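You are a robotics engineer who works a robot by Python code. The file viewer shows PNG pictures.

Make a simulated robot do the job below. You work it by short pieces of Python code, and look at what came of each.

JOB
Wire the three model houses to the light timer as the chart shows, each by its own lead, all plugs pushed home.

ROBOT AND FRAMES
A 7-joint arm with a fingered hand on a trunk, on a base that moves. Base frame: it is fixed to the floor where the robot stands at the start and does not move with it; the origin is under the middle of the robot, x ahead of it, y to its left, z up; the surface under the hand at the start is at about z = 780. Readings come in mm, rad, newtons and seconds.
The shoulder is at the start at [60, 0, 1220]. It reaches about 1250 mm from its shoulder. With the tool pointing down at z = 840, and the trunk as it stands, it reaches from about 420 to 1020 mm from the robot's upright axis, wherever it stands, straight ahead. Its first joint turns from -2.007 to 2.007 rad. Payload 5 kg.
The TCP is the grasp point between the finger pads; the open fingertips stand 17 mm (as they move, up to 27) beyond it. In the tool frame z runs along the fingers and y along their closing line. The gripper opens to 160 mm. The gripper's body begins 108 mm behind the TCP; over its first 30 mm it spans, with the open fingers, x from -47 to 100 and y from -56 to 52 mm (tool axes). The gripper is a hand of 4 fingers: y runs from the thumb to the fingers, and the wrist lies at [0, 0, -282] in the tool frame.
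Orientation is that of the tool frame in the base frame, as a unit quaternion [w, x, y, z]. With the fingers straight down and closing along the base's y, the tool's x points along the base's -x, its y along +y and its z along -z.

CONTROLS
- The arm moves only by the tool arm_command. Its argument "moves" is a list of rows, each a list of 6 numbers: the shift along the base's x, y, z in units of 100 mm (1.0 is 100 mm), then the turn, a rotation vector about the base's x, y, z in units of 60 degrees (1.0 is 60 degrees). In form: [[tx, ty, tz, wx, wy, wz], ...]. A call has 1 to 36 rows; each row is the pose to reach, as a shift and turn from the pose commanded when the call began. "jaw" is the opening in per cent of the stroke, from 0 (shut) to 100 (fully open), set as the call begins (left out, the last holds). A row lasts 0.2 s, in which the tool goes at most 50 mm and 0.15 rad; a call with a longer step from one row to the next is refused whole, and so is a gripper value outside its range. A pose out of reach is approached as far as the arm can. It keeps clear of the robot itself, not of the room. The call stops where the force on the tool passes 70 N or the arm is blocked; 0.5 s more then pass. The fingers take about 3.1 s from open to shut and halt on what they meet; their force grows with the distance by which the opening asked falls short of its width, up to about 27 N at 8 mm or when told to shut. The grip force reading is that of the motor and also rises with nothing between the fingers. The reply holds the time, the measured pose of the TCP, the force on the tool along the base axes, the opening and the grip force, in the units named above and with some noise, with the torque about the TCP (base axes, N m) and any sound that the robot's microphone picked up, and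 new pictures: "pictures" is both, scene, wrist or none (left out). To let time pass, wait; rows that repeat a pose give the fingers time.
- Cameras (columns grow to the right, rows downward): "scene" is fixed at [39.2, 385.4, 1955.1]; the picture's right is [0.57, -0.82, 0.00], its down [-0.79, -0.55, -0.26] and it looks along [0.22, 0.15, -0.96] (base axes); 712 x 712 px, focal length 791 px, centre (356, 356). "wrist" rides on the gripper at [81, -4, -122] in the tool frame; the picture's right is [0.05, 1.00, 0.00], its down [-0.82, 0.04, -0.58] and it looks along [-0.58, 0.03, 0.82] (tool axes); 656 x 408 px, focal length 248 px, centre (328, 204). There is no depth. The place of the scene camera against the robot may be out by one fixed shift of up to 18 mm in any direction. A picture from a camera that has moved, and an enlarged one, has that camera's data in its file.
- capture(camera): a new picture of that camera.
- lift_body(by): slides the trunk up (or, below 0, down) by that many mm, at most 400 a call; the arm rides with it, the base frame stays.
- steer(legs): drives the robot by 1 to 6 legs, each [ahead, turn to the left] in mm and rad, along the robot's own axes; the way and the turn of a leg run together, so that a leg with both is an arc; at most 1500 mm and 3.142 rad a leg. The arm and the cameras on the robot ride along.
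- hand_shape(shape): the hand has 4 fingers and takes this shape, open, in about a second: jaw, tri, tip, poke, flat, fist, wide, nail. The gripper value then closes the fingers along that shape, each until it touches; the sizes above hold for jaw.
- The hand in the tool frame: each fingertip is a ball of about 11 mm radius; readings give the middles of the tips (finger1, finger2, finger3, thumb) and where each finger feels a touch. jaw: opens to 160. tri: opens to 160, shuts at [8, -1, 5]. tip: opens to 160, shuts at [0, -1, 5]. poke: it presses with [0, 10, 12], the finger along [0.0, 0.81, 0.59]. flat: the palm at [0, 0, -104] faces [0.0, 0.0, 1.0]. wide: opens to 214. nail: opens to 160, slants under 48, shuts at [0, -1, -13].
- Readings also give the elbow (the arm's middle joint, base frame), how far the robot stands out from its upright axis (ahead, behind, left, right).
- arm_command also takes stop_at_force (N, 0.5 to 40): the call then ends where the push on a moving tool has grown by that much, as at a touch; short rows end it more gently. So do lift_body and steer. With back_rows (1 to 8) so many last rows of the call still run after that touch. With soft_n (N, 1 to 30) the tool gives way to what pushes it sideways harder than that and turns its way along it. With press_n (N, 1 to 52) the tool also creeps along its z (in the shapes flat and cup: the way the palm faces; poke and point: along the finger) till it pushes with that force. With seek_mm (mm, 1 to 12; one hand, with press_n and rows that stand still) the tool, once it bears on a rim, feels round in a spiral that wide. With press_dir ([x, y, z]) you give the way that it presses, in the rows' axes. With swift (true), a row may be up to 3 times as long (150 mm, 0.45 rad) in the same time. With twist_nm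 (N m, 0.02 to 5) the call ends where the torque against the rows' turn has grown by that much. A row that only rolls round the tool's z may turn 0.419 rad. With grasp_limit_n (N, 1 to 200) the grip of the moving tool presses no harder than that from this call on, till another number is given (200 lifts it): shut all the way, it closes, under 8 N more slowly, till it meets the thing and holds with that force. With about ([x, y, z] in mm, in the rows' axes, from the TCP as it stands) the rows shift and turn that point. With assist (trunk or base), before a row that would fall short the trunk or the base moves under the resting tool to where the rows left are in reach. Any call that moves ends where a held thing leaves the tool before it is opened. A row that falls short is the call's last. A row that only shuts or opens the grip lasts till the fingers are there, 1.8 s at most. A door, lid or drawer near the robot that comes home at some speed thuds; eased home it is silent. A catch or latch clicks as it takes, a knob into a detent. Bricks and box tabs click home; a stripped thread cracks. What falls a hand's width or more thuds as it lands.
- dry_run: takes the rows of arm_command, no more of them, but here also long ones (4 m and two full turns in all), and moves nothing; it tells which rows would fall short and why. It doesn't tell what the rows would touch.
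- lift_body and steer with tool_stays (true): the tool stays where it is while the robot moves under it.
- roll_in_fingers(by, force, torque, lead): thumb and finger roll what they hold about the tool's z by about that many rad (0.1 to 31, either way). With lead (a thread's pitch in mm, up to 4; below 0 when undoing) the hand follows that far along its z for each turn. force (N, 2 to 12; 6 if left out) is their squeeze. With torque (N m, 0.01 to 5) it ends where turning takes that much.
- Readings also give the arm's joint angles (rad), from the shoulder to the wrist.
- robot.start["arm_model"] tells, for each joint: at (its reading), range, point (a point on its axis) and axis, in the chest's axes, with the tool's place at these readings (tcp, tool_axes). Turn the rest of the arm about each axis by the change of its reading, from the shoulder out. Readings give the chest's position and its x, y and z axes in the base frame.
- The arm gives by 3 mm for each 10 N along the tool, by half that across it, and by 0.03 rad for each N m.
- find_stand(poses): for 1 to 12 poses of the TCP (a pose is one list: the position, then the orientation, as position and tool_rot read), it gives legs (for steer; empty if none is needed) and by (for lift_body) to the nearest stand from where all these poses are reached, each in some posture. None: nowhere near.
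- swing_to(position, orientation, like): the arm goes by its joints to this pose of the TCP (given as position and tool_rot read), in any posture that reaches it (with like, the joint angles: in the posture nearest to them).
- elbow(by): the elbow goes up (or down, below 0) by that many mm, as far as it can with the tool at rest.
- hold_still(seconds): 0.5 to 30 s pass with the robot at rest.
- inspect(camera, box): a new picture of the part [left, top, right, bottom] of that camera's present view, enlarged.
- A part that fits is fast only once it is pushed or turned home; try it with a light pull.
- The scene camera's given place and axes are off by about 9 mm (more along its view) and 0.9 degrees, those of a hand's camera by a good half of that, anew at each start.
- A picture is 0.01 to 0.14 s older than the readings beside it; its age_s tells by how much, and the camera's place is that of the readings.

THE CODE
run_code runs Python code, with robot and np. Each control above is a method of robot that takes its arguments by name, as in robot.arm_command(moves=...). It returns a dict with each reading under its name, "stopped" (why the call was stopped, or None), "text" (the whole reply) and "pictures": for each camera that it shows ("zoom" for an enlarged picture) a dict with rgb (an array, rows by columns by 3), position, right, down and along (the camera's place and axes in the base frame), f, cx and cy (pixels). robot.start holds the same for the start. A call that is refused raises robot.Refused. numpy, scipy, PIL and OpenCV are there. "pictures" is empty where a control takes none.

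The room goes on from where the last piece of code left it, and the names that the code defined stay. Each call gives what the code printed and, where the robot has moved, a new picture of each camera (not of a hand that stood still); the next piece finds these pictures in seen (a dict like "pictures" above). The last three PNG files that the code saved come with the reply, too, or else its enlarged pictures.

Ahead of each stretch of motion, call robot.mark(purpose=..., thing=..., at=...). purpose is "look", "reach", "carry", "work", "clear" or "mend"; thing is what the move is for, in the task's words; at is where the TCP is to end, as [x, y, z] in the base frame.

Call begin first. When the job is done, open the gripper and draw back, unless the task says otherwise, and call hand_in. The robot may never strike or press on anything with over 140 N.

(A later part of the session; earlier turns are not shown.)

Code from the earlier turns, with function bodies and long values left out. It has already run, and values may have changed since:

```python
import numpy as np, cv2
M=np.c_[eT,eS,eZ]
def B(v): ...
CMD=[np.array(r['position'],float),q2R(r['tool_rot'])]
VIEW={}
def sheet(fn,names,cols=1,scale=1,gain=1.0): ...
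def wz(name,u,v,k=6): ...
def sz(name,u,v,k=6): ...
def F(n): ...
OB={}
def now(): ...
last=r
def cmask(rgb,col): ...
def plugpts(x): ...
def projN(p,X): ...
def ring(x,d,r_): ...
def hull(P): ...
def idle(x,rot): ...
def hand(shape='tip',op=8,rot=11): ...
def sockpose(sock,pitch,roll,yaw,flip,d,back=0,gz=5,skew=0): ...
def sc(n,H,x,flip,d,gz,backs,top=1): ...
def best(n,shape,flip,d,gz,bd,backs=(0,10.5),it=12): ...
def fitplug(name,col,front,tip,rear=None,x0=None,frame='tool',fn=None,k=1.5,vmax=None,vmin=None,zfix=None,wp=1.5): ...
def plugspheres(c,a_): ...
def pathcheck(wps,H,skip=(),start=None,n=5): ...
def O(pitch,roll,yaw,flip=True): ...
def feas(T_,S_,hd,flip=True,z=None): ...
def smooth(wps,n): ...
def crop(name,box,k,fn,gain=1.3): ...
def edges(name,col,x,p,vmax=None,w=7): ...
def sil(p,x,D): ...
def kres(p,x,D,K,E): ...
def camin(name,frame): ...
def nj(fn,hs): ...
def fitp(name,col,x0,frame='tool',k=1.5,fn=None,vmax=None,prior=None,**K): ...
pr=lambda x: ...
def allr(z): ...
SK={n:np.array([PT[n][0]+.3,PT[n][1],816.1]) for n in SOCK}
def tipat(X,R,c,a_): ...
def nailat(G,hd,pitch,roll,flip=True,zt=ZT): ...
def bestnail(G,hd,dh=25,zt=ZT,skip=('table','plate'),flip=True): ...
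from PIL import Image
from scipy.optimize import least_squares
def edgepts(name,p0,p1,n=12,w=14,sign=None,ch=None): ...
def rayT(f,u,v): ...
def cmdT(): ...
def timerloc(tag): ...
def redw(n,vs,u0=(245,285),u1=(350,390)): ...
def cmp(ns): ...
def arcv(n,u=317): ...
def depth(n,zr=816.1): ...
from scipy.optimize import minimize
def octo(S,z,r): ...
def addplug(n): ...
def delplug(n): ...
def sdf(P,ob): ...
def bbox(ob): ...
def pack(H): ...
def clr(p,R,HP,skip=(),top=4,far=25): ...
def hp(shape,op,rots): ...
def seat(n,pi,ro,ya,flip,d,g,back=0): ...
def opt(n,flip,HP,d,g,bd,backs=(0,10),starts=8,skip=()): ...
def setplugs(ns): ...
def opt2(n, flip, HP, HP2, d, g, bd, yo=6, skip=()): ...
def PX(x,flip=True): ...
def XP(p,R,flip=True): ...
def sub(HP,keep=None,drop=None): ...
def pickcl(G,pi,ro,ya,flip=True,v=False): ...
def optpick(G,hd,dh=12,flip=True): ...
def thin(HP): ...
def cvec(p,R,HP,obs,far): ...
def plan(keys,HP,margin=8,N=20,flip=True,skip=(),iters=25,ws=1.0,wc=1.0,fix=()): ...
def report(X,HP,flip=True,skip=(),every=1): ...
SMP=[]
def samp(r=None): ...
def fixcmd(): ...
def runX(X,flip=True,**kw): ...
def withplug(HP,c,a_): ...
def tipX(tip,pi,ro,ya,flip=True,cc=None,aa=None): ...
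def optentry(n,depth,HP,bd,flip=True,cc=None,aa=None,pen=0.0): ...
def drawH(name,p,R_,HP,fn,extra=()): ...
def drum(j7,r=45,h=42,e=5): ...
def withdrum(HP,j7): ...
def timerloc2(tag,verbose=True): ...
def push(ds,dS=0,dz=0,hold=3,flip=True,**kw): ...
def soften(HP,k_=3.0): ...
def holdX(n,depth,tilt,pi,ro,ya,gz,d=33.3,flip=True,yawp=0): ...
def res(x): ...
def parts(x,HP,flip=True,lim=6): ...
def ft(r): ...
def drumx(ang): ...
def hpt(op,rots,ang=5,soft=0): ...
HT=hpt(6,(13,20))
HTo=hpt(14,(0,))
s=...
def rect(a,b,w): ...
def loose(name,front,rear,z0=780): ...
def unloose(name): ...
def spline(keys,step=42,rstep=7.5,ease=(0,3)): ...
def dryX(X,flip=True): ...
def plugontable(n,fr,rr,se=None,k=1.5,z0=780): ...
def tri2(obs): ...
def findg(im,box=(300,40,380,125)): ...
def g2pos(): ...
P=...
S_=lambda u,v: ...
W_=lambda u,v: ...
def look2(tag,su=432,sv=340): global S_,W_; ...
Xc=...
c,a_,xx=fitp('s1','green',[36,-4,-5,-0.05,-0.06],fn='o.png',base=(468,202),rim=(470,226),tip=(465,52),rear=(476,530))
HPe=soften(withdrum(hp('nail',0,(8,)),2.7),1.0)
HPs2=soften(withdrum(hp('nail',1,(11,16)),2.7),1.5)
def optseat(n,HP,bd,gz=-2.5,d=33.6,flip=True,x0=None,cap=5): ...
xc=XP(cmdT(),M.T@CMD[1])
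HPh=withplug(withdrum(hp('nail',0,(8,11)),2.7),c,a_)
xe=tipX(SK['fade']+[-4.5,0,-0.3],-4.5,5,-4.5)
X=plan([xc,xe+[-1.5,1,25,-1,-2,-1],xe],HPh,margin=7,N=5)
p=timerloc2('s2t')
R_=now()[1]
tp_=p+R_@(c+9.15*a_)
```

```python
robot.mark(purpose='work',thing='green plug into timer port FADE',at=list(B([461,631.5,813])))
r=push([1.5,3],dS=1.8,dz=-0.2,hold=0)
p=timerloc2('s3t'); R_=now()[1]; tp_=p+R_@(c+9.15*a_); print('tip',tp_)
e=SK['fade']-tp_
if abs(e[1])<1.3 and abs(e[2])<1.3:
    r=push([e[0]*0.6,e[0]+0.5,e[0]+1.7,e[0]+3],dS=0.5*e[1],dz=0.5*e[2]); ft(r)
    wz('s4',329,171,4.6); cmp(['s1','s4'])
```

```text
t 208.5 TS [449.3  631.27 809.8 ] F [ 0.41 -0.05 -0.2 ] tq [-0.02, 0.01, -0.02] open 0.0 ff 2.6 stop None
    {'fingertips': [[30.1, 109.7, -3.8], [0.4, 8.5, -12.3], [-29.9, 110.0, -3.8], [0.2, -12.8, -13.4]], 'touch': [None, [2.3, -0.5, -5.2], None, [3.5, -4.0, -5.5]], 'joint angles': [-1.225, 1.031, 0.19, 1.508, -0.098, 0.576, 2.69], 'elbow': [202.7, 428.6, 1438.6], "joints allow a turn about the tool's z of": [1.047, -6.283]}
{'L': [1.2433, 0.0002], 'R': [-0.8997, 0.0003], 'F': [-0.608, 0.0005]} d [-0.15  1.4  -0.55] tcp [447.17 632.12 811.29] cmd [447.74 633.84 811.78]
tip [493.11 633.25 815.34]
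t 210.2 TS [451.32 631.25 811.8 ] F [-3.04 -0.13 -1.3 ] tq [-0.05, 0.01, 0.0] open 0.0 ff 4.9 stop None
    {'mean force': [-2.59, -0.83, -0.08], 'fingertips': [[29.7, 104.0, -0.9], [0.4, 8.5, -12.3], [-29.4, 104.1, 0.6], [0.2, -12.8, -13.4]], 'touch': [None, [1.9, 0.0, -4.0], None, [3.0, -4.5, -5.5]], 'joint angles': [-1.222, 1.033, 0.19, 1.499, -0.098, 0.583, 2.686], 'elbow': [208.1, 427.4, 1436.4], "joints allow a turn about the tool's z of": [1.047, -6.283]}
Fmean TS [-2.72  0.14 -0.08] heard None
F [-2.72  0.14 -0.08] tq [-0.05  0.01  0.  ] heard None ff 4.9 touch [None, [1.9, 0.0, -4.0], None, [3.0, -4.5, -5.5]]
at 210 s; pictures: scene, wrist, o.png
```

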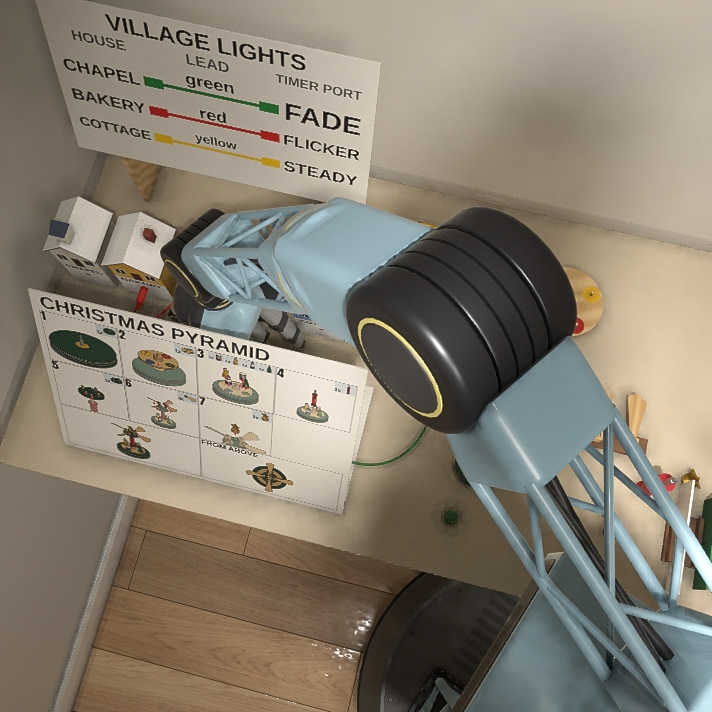

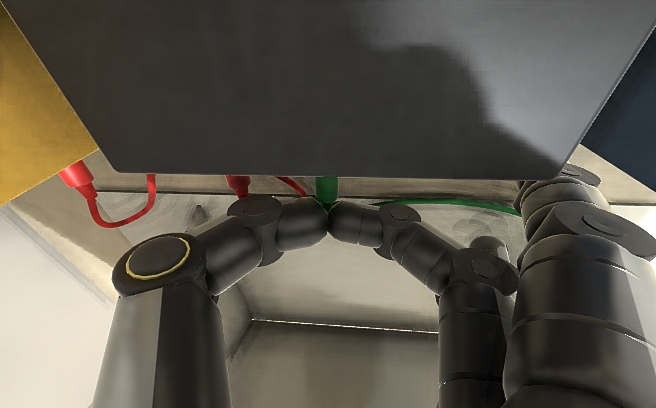

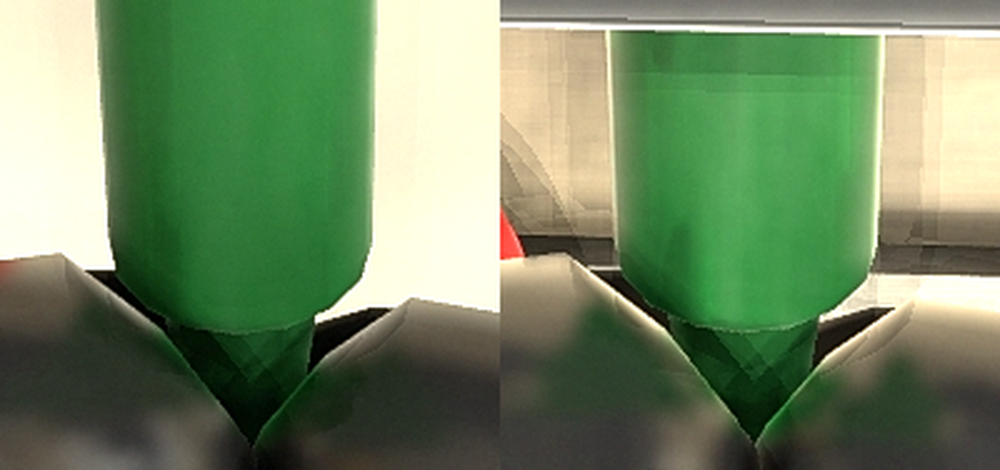

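```python
xc=XP(cmdT(),M.T@CMD[1]); print(xc)
x1=np.array([465.8,xc[1]-0.5,xc[2]+0.9,0,5,-7.2])
r=runX([xc*(1-t)+x1*t for t in np.r_[np.linspace(0,1,10)[1:],1,1,1]]); ft(r); print(now()[0])
```

```text
[452.83 633.91 812.16  -4.5    5.    -4.5 ]
t 212.7 TS [462.91 632.2  811.7 ] F [-9.74  1.66 -2.4 ] tq [0.0, 0.01, 0.11] open 0.0 ff 4.7 stop None
    {'mean force': [-9.08, -1.9, -1.94], 'fingertips': [[30.0, 102.2, 1.2], [0.6, 8.2, -11.3], [-30.1, 104.1, 0.9], [-0.4, -13.4, -12.8]], 'touch': [None, [3.3, 1.0, -3.7], None, [5.5, -5.9, -1.9]], 'joint angles': [-1.311, 1.016, 0.075, 1.517, -0.038, 0.531, 2.71], 'elbow': [175.6, 435.1, 1445.7], "joints allow a turn about the tool's z of": [0.873, -6.283], 'heard': 'snap'}
F [-9.16  1.44 -1.94] tq [0.   0.01 0.11] heard snap ff 4.7 touch [None, [3.3, 1.0, -3.7], None, [5.5, -5.9, -1.9]]
[461.79 632.52 813.48]
at 213 s; pictures: scene, wrist
```

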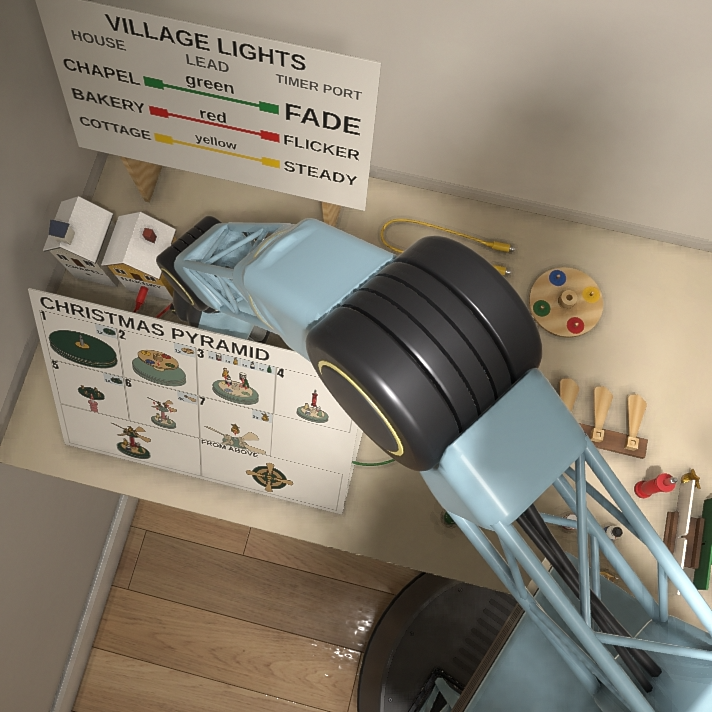

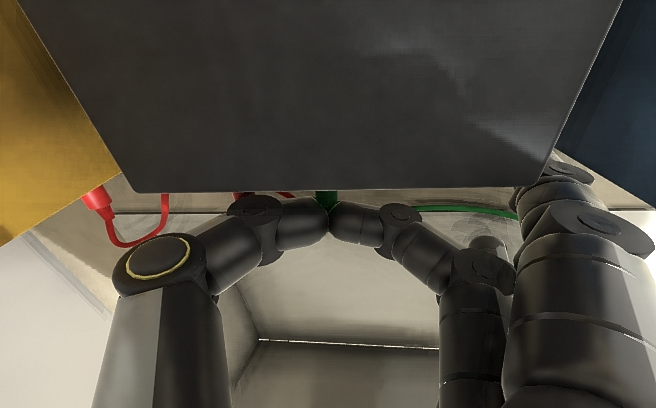

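```python
xc=XP(cmdT(),M.T@CMD[1])
x1=xc+[-6.5,0.4,-0.8,0,0,0]
r=runX([xc*.6+x1*.4,xc*.2+x1*.8,x1,x1,x1]); ft(r)
if (M.T@np.array(r['mean force']))[0]>1.0:
    robot.mark(purpose='clear',thing='green plug in FADE',at=list(B([458,633,829])))
    r=runX([x1,x1,x1+[0,0,5,0,0,0],x1+[-1,0,16,-1,-1,0]],jaw=8); SMP.clear(); samp()
```

```text
t 214.2 TS [459.35 630.99 812.6 ] F [ 2.04  0.3  -1.1 ] tq [0.0, 0.03, 0.02] open 0.0 ff 4.6 stop None
    {'mean force': [2.31, 0.5, -0.73], 'fingertips': [[29.6, 107.3, -1.4], [0.6, 8.2, -11.3], [-30.2, 106.5, -1.3], [0.4, -14.2, -12.9]], 'touch': [None, [3.2, 0.0, -4.1], None, [5.1, -4.9, -4.3]], 'joint angles': [-1.318, 1.012, 0.07, 1.524, -0.037, 0.525, 2.716], 'elbow': [170.1, 431.4, 1444.6], "joints allow a turn about the tool's z of": [0.873, -6.283]}
F [ 2.34 -0.35 -0.73] tq [0.   0.03 0.02] heard None ff 4.6 touch [None, [3.2, 0.0, -4.1], None, [5.1, -4.9, -4.3]]
t 216.1 TS [459.42 631.17 828.4 ] F [ 0.06 -0.13 -0.2 ] tq [-0.01, 0.03, 0.0] open 12.8 ff 0.0 stop None
    {'fingertips': [[29.3, 124.4, -14.6], [-0.2, 17.1, -12.6], [-30.7, 122.7, -12.5], [-0.2, -19.3, -13.9]], 'joint angles': [-1.314, 0.997, 0.073, 1.51, -0.03, 0.581, 2.71], 'elbow': [168.8, 430.9, 1456.4], "joints allow a turn about the tool's z of": [0.873, -6.283]}
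n 2 last [ 0.7 -0.8  1.6 -0.1 -0.1 -0.1] [ 1.1 -2.6  0.1  0.  -0.1 -0.1] mean [ 0.91 -1.69  0.87 -0.06 -0.1  -0.13]
at 216 s; pictures: scene, wrist
```

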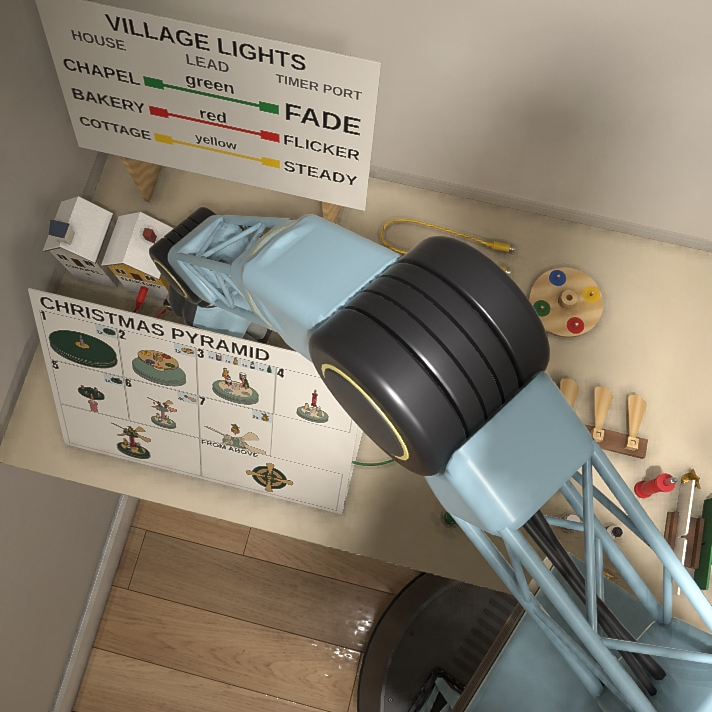

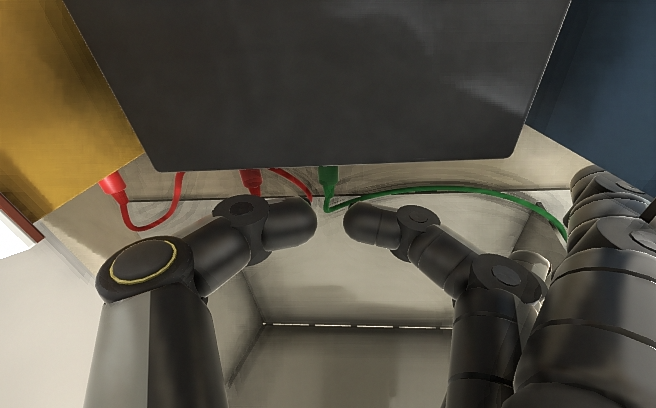

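```python
fixcmd(); setplugs(['flicker','bakery','fade']); xc=XP(cmdT(),M.T@CMD[1])
HPo=withdrum(hp('nail',13,(0,)),2.7)
Xa=plan([xc,[453,632,870,-7,-2,-8],[453,600,915,-9,-4,-7],[456,520,965,-6,-4,-4],[460,430,975,0,-2,-2],[455,335,955,8,0,-2]],HPo,margin=12,N=14)
report(Xa,HPo,every=2)
mn=min(clr(*PX((a+b)/2),HPo,top=1)[0][0] for a,b in zip(Xa[1:-1],Xa[2:])); print(mn)
if mn>7:
    robot.mark(purpose='reach',thing='second green plug',at=list(B([465,318,818])))
    r=runX(np.vstack([(Xa[0]+Xa[1])/2,Xa[1:-1],(Xa[-2]*.4+Xa[-1]*.6),Xa[-1]])); samp()
    wz('t1',340,60,2); sz('t1s',432,370,5)
```

```text
cmd [459.21 632.12 829.13  -0.89   3.96  -7.32]
0 [459.2, 632.1, 829.1, -0.9, 4.0, -7.3] [(1.51, 'f1', 'cotroof'), (5.8, 'f1', 'cot')] mid 4.76
2 [462.4, 619.9, 862.1, 0.3, -3.1, -13.6] [(11.52, 'f3', 'rib1'), (11.56, 'f1', 'cotroof')] mid 9.79
4 [469.0, 596.1, 889.8, 0.6, -7.7, -15.0] [(11.3, 'f3', 'rib1'), (11.6, 'blk', 'placard')] mid 12.41
6 [471.5, 557.8, 910.9, 1.0, -9.1, -14.5] [(13.11, 'blk', 'placard'), (28.21, 'f2', 'cotroof')] mid 12.49
8 [470.8, 509.6, 926.9, 1.9, -8.4, -12.7] [(12.44, 'blk', 'placard'), (21.27, 'f2', 'cotroof')] mid 13.45
10 [467.6, 454.6, 939.2, 3.3, -6.2, -9.7] [(13.51, 'palm', 'placard'), (25.36, 'th', 'cotroof')] mid 12.63
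12 [462.2, 395.7, 948.4, 5.3, -3.2, -6.1] [(12.18, 'palm', 'placard'), (84.85, 'th', 'rib1')] mid 11.48
14 [455.0, 335.0, 955.0, 8.0, 0.0, -2.0] [(12.57, 'palm', 'placard')] mid 9.99
9.13
t 219.8 TS [454.05 334.75 953.8 ] F [ 0.74 -0.6  -0.5 ] tq [0.03, 0.04, -0.01] open 12.9 ff 0.0 stop None
    {'fingertips': [[29.3, 124.4, -14.6], [-0.2, 17.1, -12.6], [-30.7, 122.7, -12.5], [-0.2, -19.3, -13.9]], 'joint angles': [-1.272, 0.506, -0.145, 2.22, -0.101, 0.323, 2.485], 'elbow': [149.0, 264.2, 1634.5], "joints allow a turn about the tool's z of": [1.396, -6.283]}
n 4 last [-1.5  1.7 -0.5 -0.1 -0.  -0. ] [-1.  -0.3 -1.2  0.2 -0.1 -0. ] mean [-0.6   0.37 -0.43  0.03 -0.02 -0.01]
at 220 s; pictures: scene, wrist, 562_zoom.png, 563_zoom.png
```

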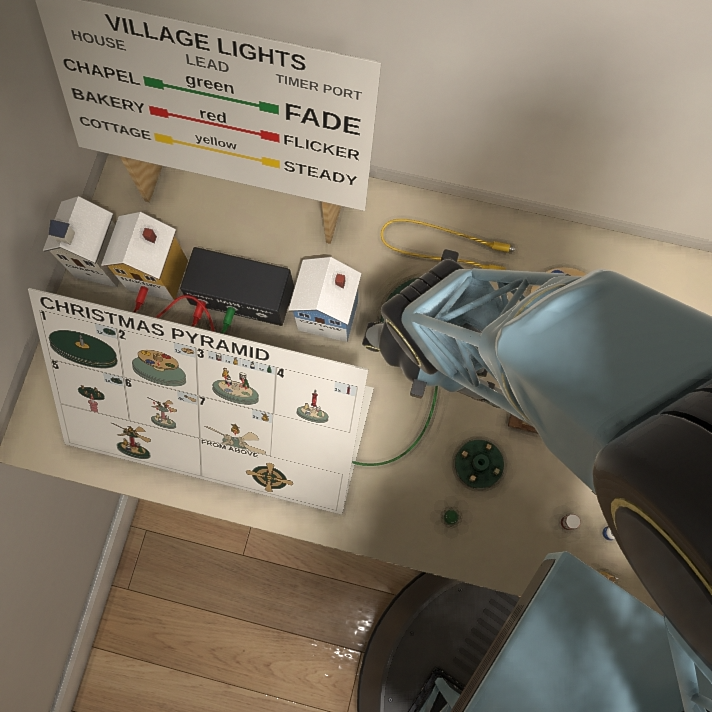

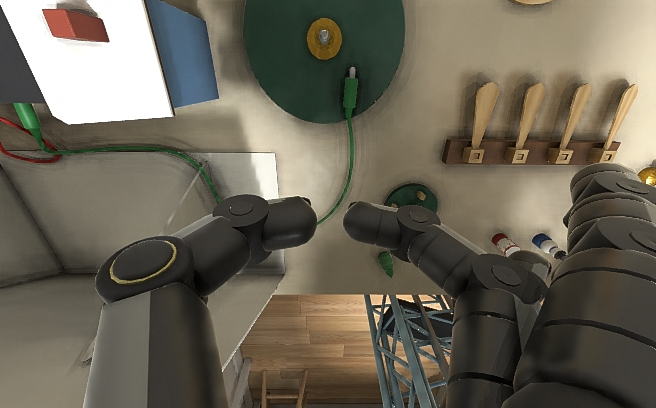

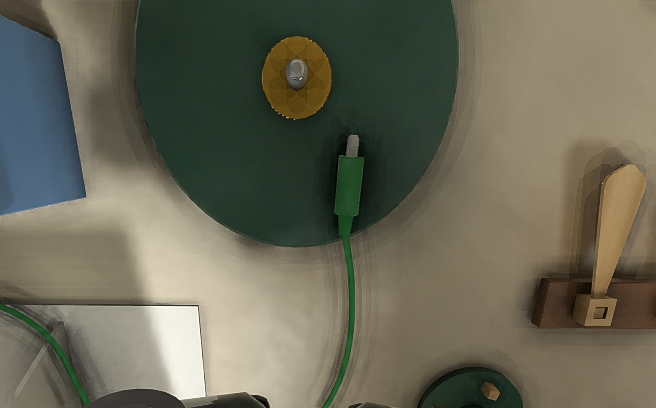

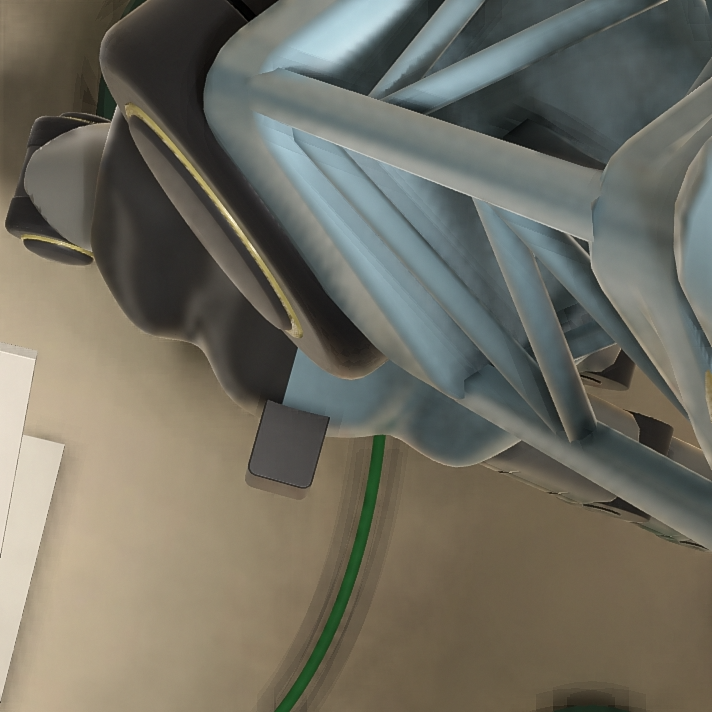

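```python
import inspect as _i
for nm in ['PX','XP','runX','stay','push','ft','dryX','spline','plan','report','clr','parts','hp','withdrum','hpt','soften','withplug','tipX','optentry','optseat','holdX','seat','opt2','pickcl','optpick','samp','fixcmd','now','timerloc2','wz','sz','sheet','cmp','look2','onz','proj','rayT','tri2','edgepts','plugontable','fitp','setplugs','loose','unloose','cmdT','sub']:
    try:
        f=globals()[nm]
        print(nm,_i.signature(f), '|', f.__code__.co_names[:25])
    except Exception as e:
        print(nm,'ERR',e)
print(XP(cmdT(),M.T@CMD[1]))
print(list(OB.keys()) if isinstance(OB,dict) else [o[0] for o in OB])
```

```text
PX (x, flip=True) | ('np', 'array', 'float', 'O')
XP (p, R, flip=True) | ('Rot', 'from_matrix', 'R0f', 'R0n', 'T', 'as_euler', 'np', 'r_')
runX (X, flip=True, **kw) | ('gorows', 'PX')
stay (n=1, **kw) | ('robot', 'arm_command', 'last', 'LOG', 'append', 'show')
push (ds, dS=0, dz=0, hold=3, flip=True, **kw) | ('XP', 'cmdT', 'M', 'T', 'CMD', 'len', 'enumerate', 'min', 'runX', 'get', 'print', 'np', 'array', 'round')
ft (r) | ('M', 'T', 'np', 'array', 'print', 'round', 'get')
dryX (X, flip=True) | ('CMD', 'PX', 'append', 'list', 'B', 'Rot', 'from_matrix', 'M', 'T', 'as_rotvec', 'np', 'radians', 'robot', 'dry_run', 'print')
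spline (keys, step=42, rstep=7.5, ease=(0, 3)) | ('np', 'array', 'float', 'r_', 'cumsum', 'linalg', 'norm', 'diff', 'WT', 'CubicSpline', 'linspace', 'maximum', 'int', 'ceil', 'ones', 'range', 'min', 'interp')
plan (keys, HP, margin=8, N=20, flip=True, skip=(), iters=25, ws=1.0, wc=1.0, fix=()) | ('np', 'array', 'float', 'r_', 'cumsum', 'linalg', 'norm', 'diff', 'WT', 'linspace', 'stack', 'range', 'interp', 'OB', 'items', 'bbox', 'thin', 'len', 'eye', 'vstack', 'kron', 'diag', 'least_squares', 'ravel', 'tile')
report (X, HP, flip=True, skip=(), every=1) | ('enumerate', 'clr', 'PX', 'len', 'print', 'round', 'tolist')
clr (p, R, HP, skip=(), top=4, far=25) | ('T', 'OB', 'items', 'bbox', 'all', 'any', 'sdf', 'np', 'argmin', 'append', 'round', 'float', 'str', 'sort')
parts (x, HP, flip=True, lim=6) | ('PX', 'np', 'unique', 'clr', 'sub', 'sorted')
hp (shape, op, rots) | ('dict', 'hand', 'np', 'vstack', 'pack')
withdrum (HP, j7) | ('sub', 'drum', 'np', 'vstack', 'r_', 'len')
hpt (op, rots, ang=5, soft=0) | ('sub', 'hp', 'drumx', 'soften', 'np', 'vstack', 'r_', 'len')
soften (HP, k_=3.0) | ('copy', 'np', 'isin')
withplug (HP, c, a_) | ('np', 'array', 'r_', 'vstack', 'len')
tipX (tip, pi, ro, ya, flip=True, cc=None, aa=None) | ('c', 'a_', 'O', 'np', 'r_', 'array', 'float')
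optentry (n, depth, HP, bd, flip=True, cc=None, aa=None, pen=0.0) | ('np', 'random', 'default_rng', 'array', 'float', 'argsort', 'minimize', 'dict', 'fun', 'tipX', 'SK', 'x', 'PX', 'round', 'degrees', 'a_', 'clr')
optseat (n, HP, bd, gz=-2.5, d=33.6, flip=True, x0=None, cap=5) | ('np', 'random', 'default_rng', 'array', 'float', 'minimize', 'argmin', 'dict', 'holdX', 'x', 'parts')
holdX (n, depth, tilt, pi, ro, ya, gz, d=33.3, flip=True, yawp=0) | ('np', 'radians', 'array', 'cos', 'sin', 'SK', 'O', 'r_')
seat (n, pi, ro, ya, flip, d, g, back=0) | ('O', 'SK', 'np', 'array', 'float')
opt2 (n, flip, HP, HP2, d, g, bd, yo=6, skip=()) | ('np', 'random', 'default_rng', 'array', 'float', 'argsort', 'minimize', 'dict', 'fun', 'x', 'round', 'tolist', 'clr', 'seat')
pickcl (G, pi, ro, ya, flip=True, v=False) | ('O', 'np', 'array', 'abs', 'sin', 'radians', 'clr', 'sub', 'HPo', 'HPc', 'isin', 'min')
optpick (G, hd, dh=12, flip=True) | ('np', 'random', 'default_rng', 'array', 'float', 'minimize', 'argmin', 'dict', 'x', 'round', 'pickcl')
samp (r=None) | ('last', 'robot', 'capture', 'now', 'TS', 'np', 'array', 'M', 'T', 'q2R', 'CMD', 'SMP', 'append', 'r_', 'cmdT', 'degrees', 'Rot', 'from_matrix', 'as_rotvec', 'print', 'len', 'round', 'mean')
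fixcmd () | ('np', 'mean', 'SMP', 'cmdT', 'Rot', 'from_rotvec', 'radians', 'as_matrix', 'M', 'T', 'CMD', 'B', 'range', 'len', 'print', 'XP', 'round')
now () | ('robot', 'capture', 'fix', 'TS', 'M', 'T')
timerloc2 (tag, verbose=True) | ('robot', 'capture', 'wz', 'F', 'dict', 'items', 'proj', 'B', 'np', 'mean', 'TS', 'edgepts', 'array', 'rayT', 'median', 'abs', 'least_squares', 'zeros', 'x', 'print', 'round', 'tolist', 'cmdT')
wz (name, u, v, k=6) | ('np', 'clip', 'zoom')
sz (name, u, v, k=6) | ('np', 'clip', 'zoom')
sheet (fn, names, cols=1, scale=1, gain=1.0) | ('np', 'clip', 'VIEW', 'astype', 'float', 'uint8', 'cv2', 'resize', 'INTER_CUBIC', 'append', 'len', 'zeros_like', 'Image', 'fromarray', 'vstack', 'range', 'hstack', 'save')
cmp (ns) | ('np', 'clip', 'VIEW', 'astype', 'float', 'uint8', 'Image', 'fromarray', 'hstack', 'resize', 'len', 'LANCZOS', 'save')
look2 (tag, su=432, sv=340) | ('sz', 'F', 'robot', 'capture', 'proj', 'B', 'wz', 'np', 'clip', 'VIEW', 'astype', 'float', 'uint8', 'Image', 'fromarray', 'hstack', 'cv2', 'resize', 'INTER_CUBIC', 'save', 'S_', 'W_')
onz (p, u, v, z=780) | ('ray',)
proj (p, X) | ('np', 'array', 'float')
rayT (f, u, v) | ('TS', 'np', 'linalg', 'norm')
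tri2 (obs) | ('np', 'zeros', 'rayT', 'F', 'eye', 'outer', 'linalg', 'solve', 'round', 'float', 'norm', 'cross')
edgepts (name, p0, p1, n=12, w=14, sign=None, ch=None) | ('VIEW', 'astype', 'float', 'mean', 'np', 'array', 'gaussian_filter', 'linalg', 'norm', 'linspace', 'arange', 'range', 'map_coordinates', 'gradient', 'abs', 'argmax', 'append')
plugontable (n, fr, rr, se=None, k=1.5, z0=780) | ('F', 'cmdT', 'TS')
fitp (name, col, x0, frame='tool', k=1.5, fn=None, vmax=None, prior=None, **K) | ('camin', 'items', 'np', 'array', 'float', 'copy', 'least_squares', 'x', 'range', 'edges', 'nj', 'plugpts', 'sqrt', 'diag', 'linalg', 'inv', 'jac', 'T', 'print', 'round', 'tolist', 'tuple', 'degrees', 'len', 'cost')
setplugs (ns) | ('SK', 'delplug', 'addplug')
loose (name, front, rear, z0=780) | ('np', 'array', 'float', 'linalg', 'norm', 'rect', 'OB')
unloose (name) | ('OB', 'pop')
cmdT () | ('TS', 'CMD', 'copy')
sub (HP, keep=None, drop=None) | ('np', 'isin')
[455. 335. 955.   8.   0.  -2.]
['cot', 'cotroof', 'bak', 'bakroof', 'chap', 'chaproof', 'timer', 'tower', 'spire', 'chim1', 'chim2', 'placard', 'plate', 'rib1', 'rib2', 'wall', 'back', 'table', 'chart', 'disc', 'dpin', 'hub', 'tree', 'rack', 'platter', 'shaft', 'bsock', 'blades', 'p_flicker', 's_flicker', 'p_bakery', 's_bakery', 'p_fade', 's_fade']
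at 220 s; pictures: none, as the robot has not moved
```

```python
r=robot.capture(camera='scene'); Image.fromarray(r['pictures']['scene']['rgb']).save('sc.png')
r=robot.capture(camera='wrist'); Image.fromarray(r['pictures']['wrist']['rgb']).resize((1312,816),Image.LANCZOS).save('wr.png')
print(r['text'][:1500])
sheet('a.png',['t1'],1,1.5)
for k,v in OB.items(): 
    print(k, str(v)[:200].replace('\n',' '))
```

```text
taken
cot (0, 495.5, 566.5, [(456.4009, 780.0), (533.4009, 780.0), (533.4009, 877), (456.4009, 877)])
cotroof (0, 491.7, 570.5, [(452.10089999999997, 880), (537.7008999999999, 880), (537.7008999999999, 885), (494.9009, 920.5), (452.10089999999997, 885)])
bak (0, 494.8, 565.8, [(731.7570000000001, 780.0), (808.7570000000001, 780.0), (808.7570000000001, 882), (731.7570000000001, 882)])
bakroof (0, 491.0, 569.8, [(727.4, 886), (812.8, 886), (812.8, 891.2), (770.1, 926.0), (727.4, 891.2)])
chap (0, 494.5, 565.5, [(825.7598, 780.0), (894.7598, 780.0), (894.7598, 887), (825.7598, 887)])
chaproof (0, 490.7, 569.5, [(821.4598000000001, 890), (899.0598, 890), (899.0598, 895), (860.2598, 930.4), (821.4598000000001, 895)])
timer (0, 495.2, 563, [(558.4, 780.0), (708.2, 780.0), (708.2, 850.3), (558.4, 850.3)])
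tower (0, 496.7, 519.7, [(848.9616000000001, 900), (871.9616000000001, 900), (871.9616000000001, 949), (848.9616000000001, 949)])
spire (1, 853.4616000000001, 867.4616000000001, [(496.7, 949), (519.7, 949), (508.4, 978)])
chim1 (0, 535.7, 547.7, [(468.9696, 900), (482.0866, 900), (482.0866, 923.5), (468.9696, 923.5)])
chim2 (0, 532.7, 545.7, [(744.4266, 900), (756.5346000000001, 900), (756.5346000000001, 928.5), (744.4266, 928.5)])
placard (1, 399.5, 821, [(396.7, 1043.5), (393.2, 1045.5), (240.7, 781.4), (245.39999999999998, 781.4)])
plate (1, 399.3486, 822.1196, [(242.7, 770), (436.3, 770), (436.3, 784.3), (242.7, 784.3)])
rib1 (1, 483, 486, [(425.7, 784), (365.7, 987), (246.7, 784)])
rib2 (1, 734, 737, [(425.2, 784), (365.7, 987), (246.7, 784)])
wall (1, 933, 1200, [(-500, 0), (900, 0), (900, 2000), (-500, 2000)])
back (0, 790, 900, [(-900, 0), (1000, 0), (1000, 2000), (-900, 2000)])
table (1, -600, 908, [(195, 700), (775, 700), (775, 780.0), (195, 780.0)])
chart (1, 460, 878, [(638, 936), (704, 1190), (760, 1190), (760, 936)])
disc (2, 780.0, 805, [(np.float64(624.0), np.float64(341.0)), (np.float64(621.4444369716801), np.float64(360.41142838268905)), (np.float64(613.951905283833), np.float64(378.5)), (np.float64(602.03300858899
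dpin (2, 780.0, 843, [(544, 334), (554, 334), (554, 344), (544, 344)])
hub (2, 780.0, 807, [(np.float64(399.0), np.float64(227.0)), (np.float64(394.0429399400242), np.float64(245.5)), (np.float64(380.5), np.float64(259.0429399400242)), (np.float64(362.0), np.float64(264.0)),
tree (2, 780.0, 825, [(265, 235), (289, 235), (289, 259), (265, 259)])
rack (2, 780.0, 796, [(423, -20), (458, -20), (458, 197), (423, 197)])
platter (2, 780.0, 804, [(np.float64(692.0), np.float64(145.0)), (np.float64(684.7653718043597), np.float64(172.0)), (np.float64(665.0), np.float64(191.7653718043597)), (np.float64(638.0), np.float64(199.0)),
shaft (2, 780.0, 900, [(372, -18), (400, -18), (400, 12), (372, 12)])
bsock (2, 780.0, 808, [(433, -5), (451, -5), (451, 179), (433, 179)])
blades (2, 780.0, 818, [(460, -15), (530, -15), (530, 186), (460, 186)])
p_flicker (0, np.float64(469.2), np.float64(495.2), [(np.float64(685.1650082828704), np.float64(818.4879446179582)), (np.float64(681.7879446179581), np.float64(821.8650082828705)), (np.float64(677.0120553820418
s_flicker (0, np.float64(458.2), np.float64(469.2), [(np.float64(682.762921498341), np.float64(817.492967693809)), (np.float64(680.7929676938089), np.float64(819.4629214983411)), (np.float64(678.007032306191), 
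p_bakery (0, np.float64(468.7869835505931), np.float64(494.7869835505931), [(np.float64(775.8658449369148), np.float64(818.4879446179582)), (np.float64(772.4887812720025), np.float64(821.8650082828705)), (np.f
s_bakery (0, np.float64(457.7869835505931), np.float64(468.7869835505931), [(np.float64(773.4637581523854), np.float64(817.492967693809)), (np.float64(771.4938043478533), np.float64(819.4629214983411)), (np.fl
p_fade (0, np.float64(469.2), np.float64(495.2), [(np.float64(639.1650082828704), np.float64(818.4879446179582)), (np.float64(635.7879446179581), np.float64(821.8650082828705)), (np.float64(631.0120553820418
s_fade (0, np.float64(458.2), np.float64(469.2), [(np.float64(636.762921498341), np.float64(817.492967693809)), (np.float64(634.7929676938089), np.float64(819.4629214983411)), (np.float64(632.007032306191),
at 220 s; pictures: sc.png, wr.png, a.png
```

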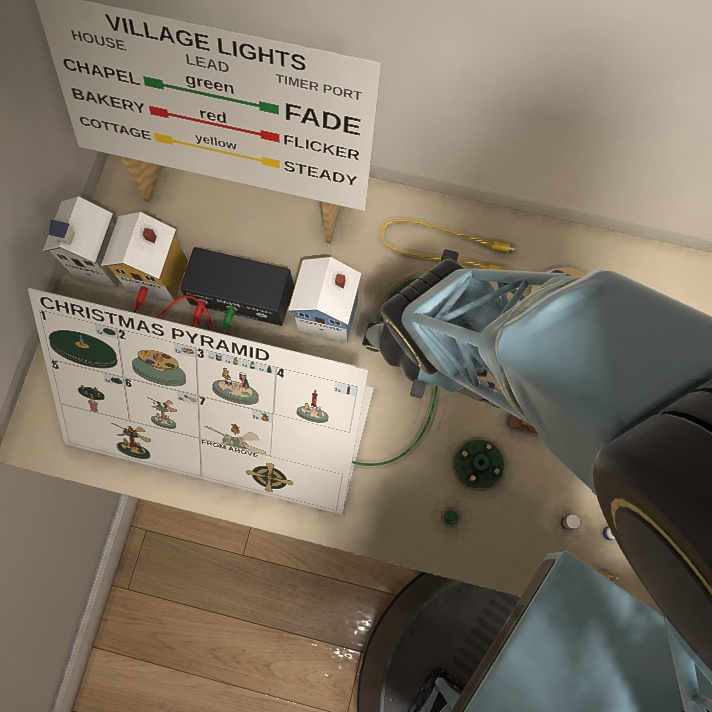

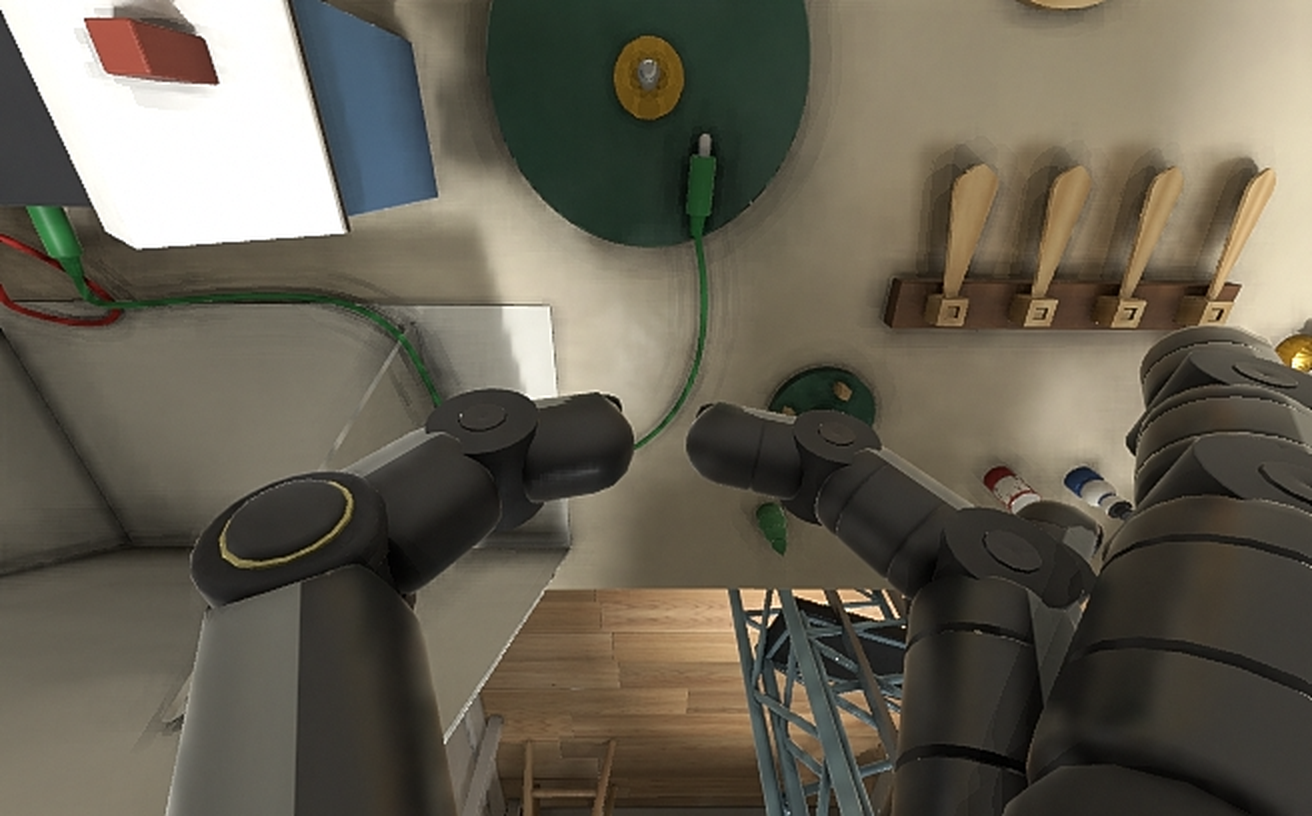

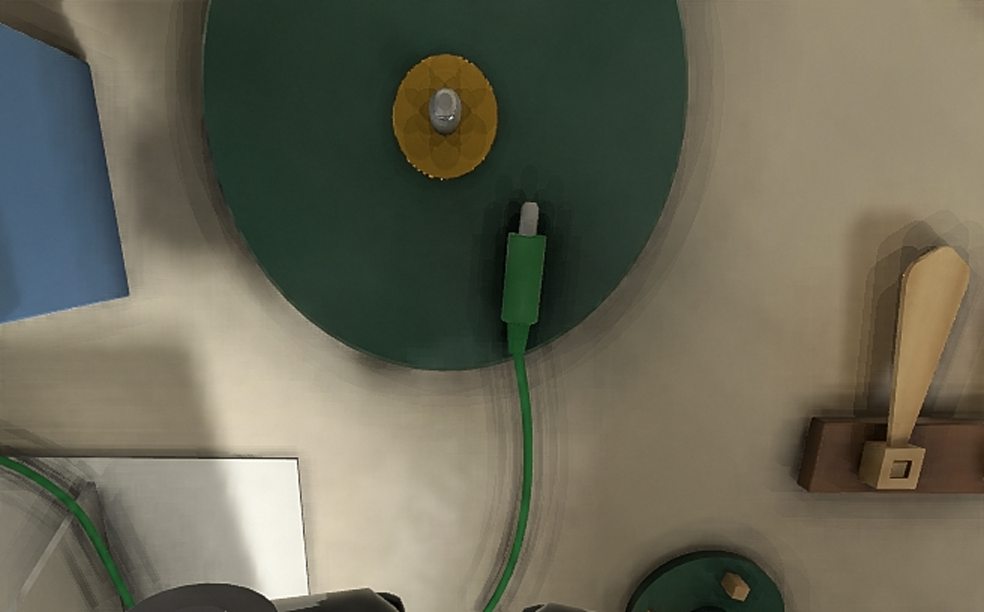

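```python
wz('t2',350,130,6)
print(VIEW['t2'].shape)
sheet('a.png',['t2'],1,2,1.4)
f=F['t1']
def on(n,u,v,z,k=1.5):
    o,d=rayT(F[n],u/k,v/k); return o+d*(z-o[2])/d[2]
rim=[(205,130),(207,190),(235,265),(290,325),(350,357),(440,371),(490,364),(560,335),(630,265),(670,190),(688,100)]
P=np.array([on('t1',u,v,805) for u,v in rim]); print(P.round(1))
from scipy.optimize import least_squares
s=least_squares(lambda x:np.hypot(P[:,0]-x[0],P[:,1]-x[1])-x[2],[549,340,75]); print(s.x,s.fun.round(1))
for nm,(u,v),z in [('tip',(530,203),811.2),('front',(527,236),811.2),('rear',(519,322),811.2),('se',(517,354),811.2),('c1',(524,390),809),('c2',(528,430),805),('c3',(526,490),798)]:
    print(nm,on('t1',u,v,z).round(1))
print(cmdT())
HTf=hpt(160,(0,))
print(parts(np.array([455,335,955,8,0,-2]),HTf,True,40))
for x in ([462,314,815,31,0,-5],[462,314,815,31,5,-5],[462,314,815,31,-5,-5],[444,315,815,31,0,-5]):
    print(x,parts(np.array(x,float),HTo,True,15)); print('   ',parts(np.array(x,float),HT,True,15))
```

```text
Traceback (most recent call last):
  File "code185", line 2, in <module>
    print(VIEW['t2'].shape)
          ^^^^^^^^^^^^^^^^
AttributeError: 'dict' object has no attribute 'shape'
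at 220 s; pictures: 567_zoom.png
```

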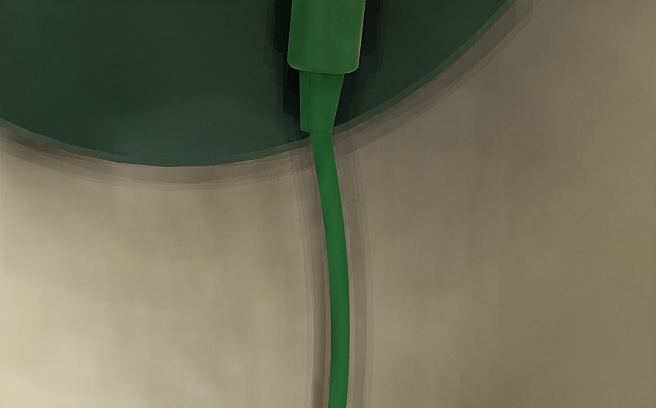

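```python
def on(n,u,v,z,k=1.5):
    o,d=rayT(F[n],u/k,v/k); return o+d*(z-o[2])/d[2]
rim=[(205,130),(207,190),(235,265),(290,325),(350,357),(440,371),(490,364),(560,335),(630,265),(670,190),(688,100)]
P=np.array([on('t1',u,v,805) for u,v in rim]); print(P.round(1))
from scipy.optimize import least_squares
s=least_squares(lambda x:np.hypot(P[:,0]-x[0],P[:,1]-x[1])-x[2],[549,340,75]); print(s.x,s.fun.round(1))
for nm,(u,v),z in [('tip',(530,203),811.2),('front',(527,236),811.2),('rear',(519,322),811.2),('se',(517,354),811.2),('c1',(524,390),809),('c2',(528,430),805),('c3',(526,490),798)]:
    print(nm,on('t1',u,v,z).round(1))
for nm,(u,v),z in [('rear',(323,68),811.2),('se',(316,130),811.2),('c0',(321,137),811),('c1',(328,180),810),('c2',(334,220),808.5),('c3',(338,270),806),('c4',(340,330),802),('rim',(320,137),805),('rim',(170,166),805)]:
    print(nm,on('t2',u,v,z,1).round(1))
print(cmdT())
HTf=hpt(160,(0,))
print(parts(np.array([455,335,955,8,0,-2]),HTf,True,40))
for x in ([462,314,815,31,0,-5],[462,314,815,31,5,-5],[462,314,815,31,-5,-5],[444,315,815,31,0,-5]):
    print(x,parts(np.array(x,float),HTo,True,15)); print('   ',parts(np.array(x,float),HT,True,15))
```

```text
Traceback (most recent call last):
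  File "code186", line 4, in <module>
    P=np.array([on('t1',u,v,805) for u,v in rim]); print(P.round(1))
                ~~^^^^^^^^^^^^^^
  File "code186", line 2, in on
    o,d=rayT(F[n],u/k,v/k); return o+d*(z-o[2])/d[2]
             ~^^^
TypeError: 'function' object is not subscriptable
at 220 s; pictures: none, as the robot has not moved
```

```python
def on(n,u,v,z,k=1.5):
    o,d=rayT(F(n),u/k,v/k); return o+d*(z-o[2])/d[2]
P=np.array([on('t1',u,v,805) for u,v in rim]); print(P.round(1))
from scipy.optimize import least_squares
s=least_squares(lambda x:np.hypot(P[:,0]-x[0],P[:,1]-x[1])-x[2],[549,340,75]); print(s.x,s.fun.round(1))
for nm,(u,v),z in [('tip',(530,203),811.2),('front',(527,236),811.2),('rear',(519,322),811.2),('se',(517,354),811.2),('c1',(524,390),809),('c2',(528,430),805),('c3',(526,490),798)]:
    print(nm,on('t1',u,v,z).round(1))
for nm,(u,v),z in [('rear',(323,68),811.2),('se',(316,130),811.2),('c0',(321,137),811),('c1',(328,180),810),('c2',(334,220),808.5),('c3',(338,270),806),('c4',(340,330),802),('rim',(320,137),805),('rim',(170,166),805)]:
    print(nm,on('t2',u,v,z,1).round(1))
print(cmdT())
HTf=hpt(160,(0,))
print(parts(np.array([455,335,955,8,0,-2]),HTf,True,40))
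for x in ([462,314,815,31,0,-5],[462,314,815,31,5,-5],[462,314,815,31,-5,-5],[444,315,815,31,0,-5]):
    print(x,parts(np.array(x,float),HTo,True,15)); print('   ',parts(np.array(x,float),HT,True,15))
```

```text
[[545.9 415.8 805. ]
 [529.8 417.4 805. ]
 [508.2 411.2 805. ]
 [489.7 394.6 805. ]
 [479.5 374.6 805. ]
 [475.1 343.  805. ]
 [477.7 325.4 805. ]
 [487.7 301.5 805. ]
 [510.  279.8 805. ]
 [531.9 269.6 805. ]
 [555.9 267.6 805. ]]
[549.3  344.09  75.66] [-3.9  0.2  3.   2.4  0.5 -1.5 -1.7 -0.7 -0.3  0.8  1.1]
tip [527.5 314.9 811.2]
front [518.2 315.3 811.2]
rear [492.4 316.5 811.2]
se [482.1 316.6 811.2]
c1 [469.7 313.3 809. ]
c2 [454.7 310.7 805. ]
c3 [429.6 309.3 798. ]
rear [492.5 316.3 811.2]
se [482.5 317.  811.2]
c0 [481.3 316.1 811. ]
c1 [474.  314.4 810. ]
c2 [466.8 312.8 808.5]
c3 [457.4 311.3 806. ]
c4 [445.1 309.8 802. ]
rim [480.4 315.7 805. ]
rim [475.2 342.1 805. ]
[455. 335. 955.]
[(12.57, 'palm', 'placard'), (25, '', ''), (25, '', ''), (25, '', ''), (25, '', ''), (25, '', ''), (25, '', ''), (25, '', ''), (25, '', '')]
[462, 314, 815, 31, 0, -5] [(-0.47, 'th', 'disc'), (5.72, 'f3', 'rack'), (9.95, 'f3', 'bsock'), (10.69, 'f2', 'disc'), (13.34, 'f3', 'hub'), (14.04, 'f1', 'blades')]
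    [(0.24, 'th', 'disc'), (1.57, 'f3', 'table'), (7.06, 'f3', 'rack'), (8.89, 'f2', 'disc'), (10.11, 'f3', 'hub')]
[462, 314, 815, 31, 5, -5] [(-3.93, 'f3', 'rack'), (0.59, 'th', 'disc'), (2.98, 'f1', 'blades'), (6.65, 'f3', 'hub'), (10.08, 'f3', 'bsock'), (10.19, 'f2', 'disc')]
    [(-6.04, 'f3', 'table'), (1.02, 'th', 'disc'), (7.3, 'f3', 'hub'), (8.44, 'f2', 'disc'), (8.82, 'f3', 'rack'), (12.74, 'f1', 'blades')]
[462, 314, 815, 31, -5, -5] [(-1.3, 'th', 'disc'), (11.23, 'f2', 'disc'), (14.42, 'f3', 'bsock')]
    [(-0.38, 'th', 'disc'), (9.09, 'f3', 'rack'), (9.35, 'f3', 'table'), (9.36, 'f2', 'disc'), (14.62, 'f3', 'hub')]
[444, 315, 815, 31, 0, -5] [(2.05, 'f3', 'hub')]
    [(-4.75, 'f3', 'hub'), (1.57, 'f3', 'table'), (11.83, 'f3', 'rack')]
at 220 s; pictures: none, as the robot has not moved
```

```python
gt=np.array([0,-1,5.])
def pinX(G,pi,ro,ya,flip=True,back=0):
    R=PX(np.array([0,0,0,pi,ro,ya],float),flip)[1]
    p=np.array(G,float)-R@(gt+np.array([0,0,back]))
    return np.r_[p,pi,ro,ya]
HT20=hpt(20,(0,))
for G,ya in (((464.5,312.4,807.3),12),((453,301,809),17),((471,306,811),17)):
    for ro in (-6,-10,-14):
        x=pinX(G,30,ro,ya)
        print(x.round(1),parts(x,HT20,True,10),'|',parts(x,HT,True,10))
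# chapel seated pose again
for x in ([458.5,859.5,820.4,32,-1.6,-2.2],):
    print(parts(np.array(x),HT,True,10)); print(parts(np.array(x),HTo,True,10))
print(robot.start['arm_model'].keys() if isinstance(robot.start['arm_model'],dict) else type(robot.start['arm_model']))
print(last['text'] if isinstance(last,dict) else str(last)[:1500])
```

```text
[462.2 311.4 811.7  30.   -6.   12. ] [(-4.72, 'f3', 'blades'), (3.79, 'th', 'disc'), (4.61, 'f3', 'bsock'), (7.72, 'f2', 'disc')] | [(2.17, 'f3', 'rack'), (3.3, 'th', 'disc'), (5.83, 'f2', 'disc'), (8.01, 'f3', 'table'), (8.65, 'f3', 'blades')]
[462.1 311.7 811.7  30.  -10.   12. ] [(2.81, 'f3', 'blades'), (3.76, 'th', 'disc'), (7.98, 'f2', 'disc')] | [(3.22, 'th', 'disc'), (6.0, 'f2', 'disc'), (8.29, 'f3', 'rack'), (8.79, 'f3', 'blades')]
[462.  312.  811.7  30.  -14.   12. ] [(3.74, 'th', 'disc'), (8.31, 'f2', 'disc')] | [(3.21, 'th', 'disc'), (6.2, 'f2', 'disc'), (9.56, 'f3', 'blades')]
[450.8 299.8 813.4  30.   -6.   17. ] [(-3.34, 'f3', 'blades'), (5.58, 'f3', 'bsock')] | [(-2.27, 'f3', 'blades'), (0.32, 'f3', 'rack'), (5.29, 'f3', 'bsock')]
[450.7 300.  813.4  30.  -10.   17. ] [(4.51, 'f3', 'blades')] | [(-2.12, 'f3', 'blades'), (3.83, 'f3', 'rack'), (6.75, 'f3', 'bsock')]
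[450.6 300.3 813.4  30.  -14.   17. ] [] | [(-0.68, 'f3', 'blades'), (9.05, 'f3', 'rack')]
[468.8 304.8 815.4  30.   -6.   17. ] [(-3.0, 'f3', 'blades'), (0.87, 'th', 'disc'), (6.08, 'f2', 'disc')] | [(0.1, 'th', 'disc'), (2.16, 'f3', 'blades'), (3.57, 'f2', 'disc')]
[468.7 305.  815.4  30.  -10.   17. ] [(0.38, 'th', 'disc'), (5.65, 'f3', 'blades'), (6.69, 'f2', 'disc')] | [(-0.33, 'th', 'disc'), (2.3, 'f3', 'blades'), (3.99, 'f2', 'disc')]
[468.6 305.3 815.4  30.  -14.   17. ] [(0.07, 'th', 'disc'), (7.34, 'f2', 'disc')] | [(-0.69, 'th', 'disc'), (4.15, 'f3', 'blades'), (4.43, 'f2', 'disc')]
[(-1.11, 'th', 'wall'), (-1.01, 'f1', 'p_bakery'), (-0.98, 'f1', 'bak'), (4.77, 'f3', 'plate'), (9.07, 'f3', 'table'), (9.47, 'f1', 's_bakery'), (9.49, 'palm', 'placard')]
[(-4.93, 'f3', 'rib2'), (-2.71, 'th', 'wall'), (9.49, 'palm', 'placard')]
dict_keys(['at', 'range', 'point', 'axis', 'slides', 'tcp', 'tool_axes'])
time: 219.8
position: [306.0, 473.9, 953.8]
tool_rot: [-0.013, 0.984, 0.162, 0.069]
wrist_force: [0.9, -0.3, -0.5]
torque: [0.01, 0.05, -0.01]
opening: 12.9
finger_force: 0.0
shape: nail
fingertips: [[29.3, 124.4, -14.6], [-0.2, 17.1, -12.6], [-30.7, 122.7, -12.5], [-0.2, -19.3, -13.9]]
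joint angles: [-1.272, 0.506, -0.145, 2.22, -0.101, 0.323, 2.485]
elbow: [149.0, 264.2, 1634.5]
joints allow a turn about the tool's z of: [1.396, -6.283]
trunk travel left (down, up): [-575.0, 415.0]
robot x, y, heading: [-1.4, 1.1, 0.004]
stands out: [388.0, 310.0, 559.0, 350.0]
chest position: [-0.8, 1.1, 1218.8]
chest axes: [[1.0, 0.0, -0.0002], [0.0, 1.0, -0.0003], [0.0002, 0.0003, 1.0]]
at 220 s; pictures: none, as the robot has not moved
```

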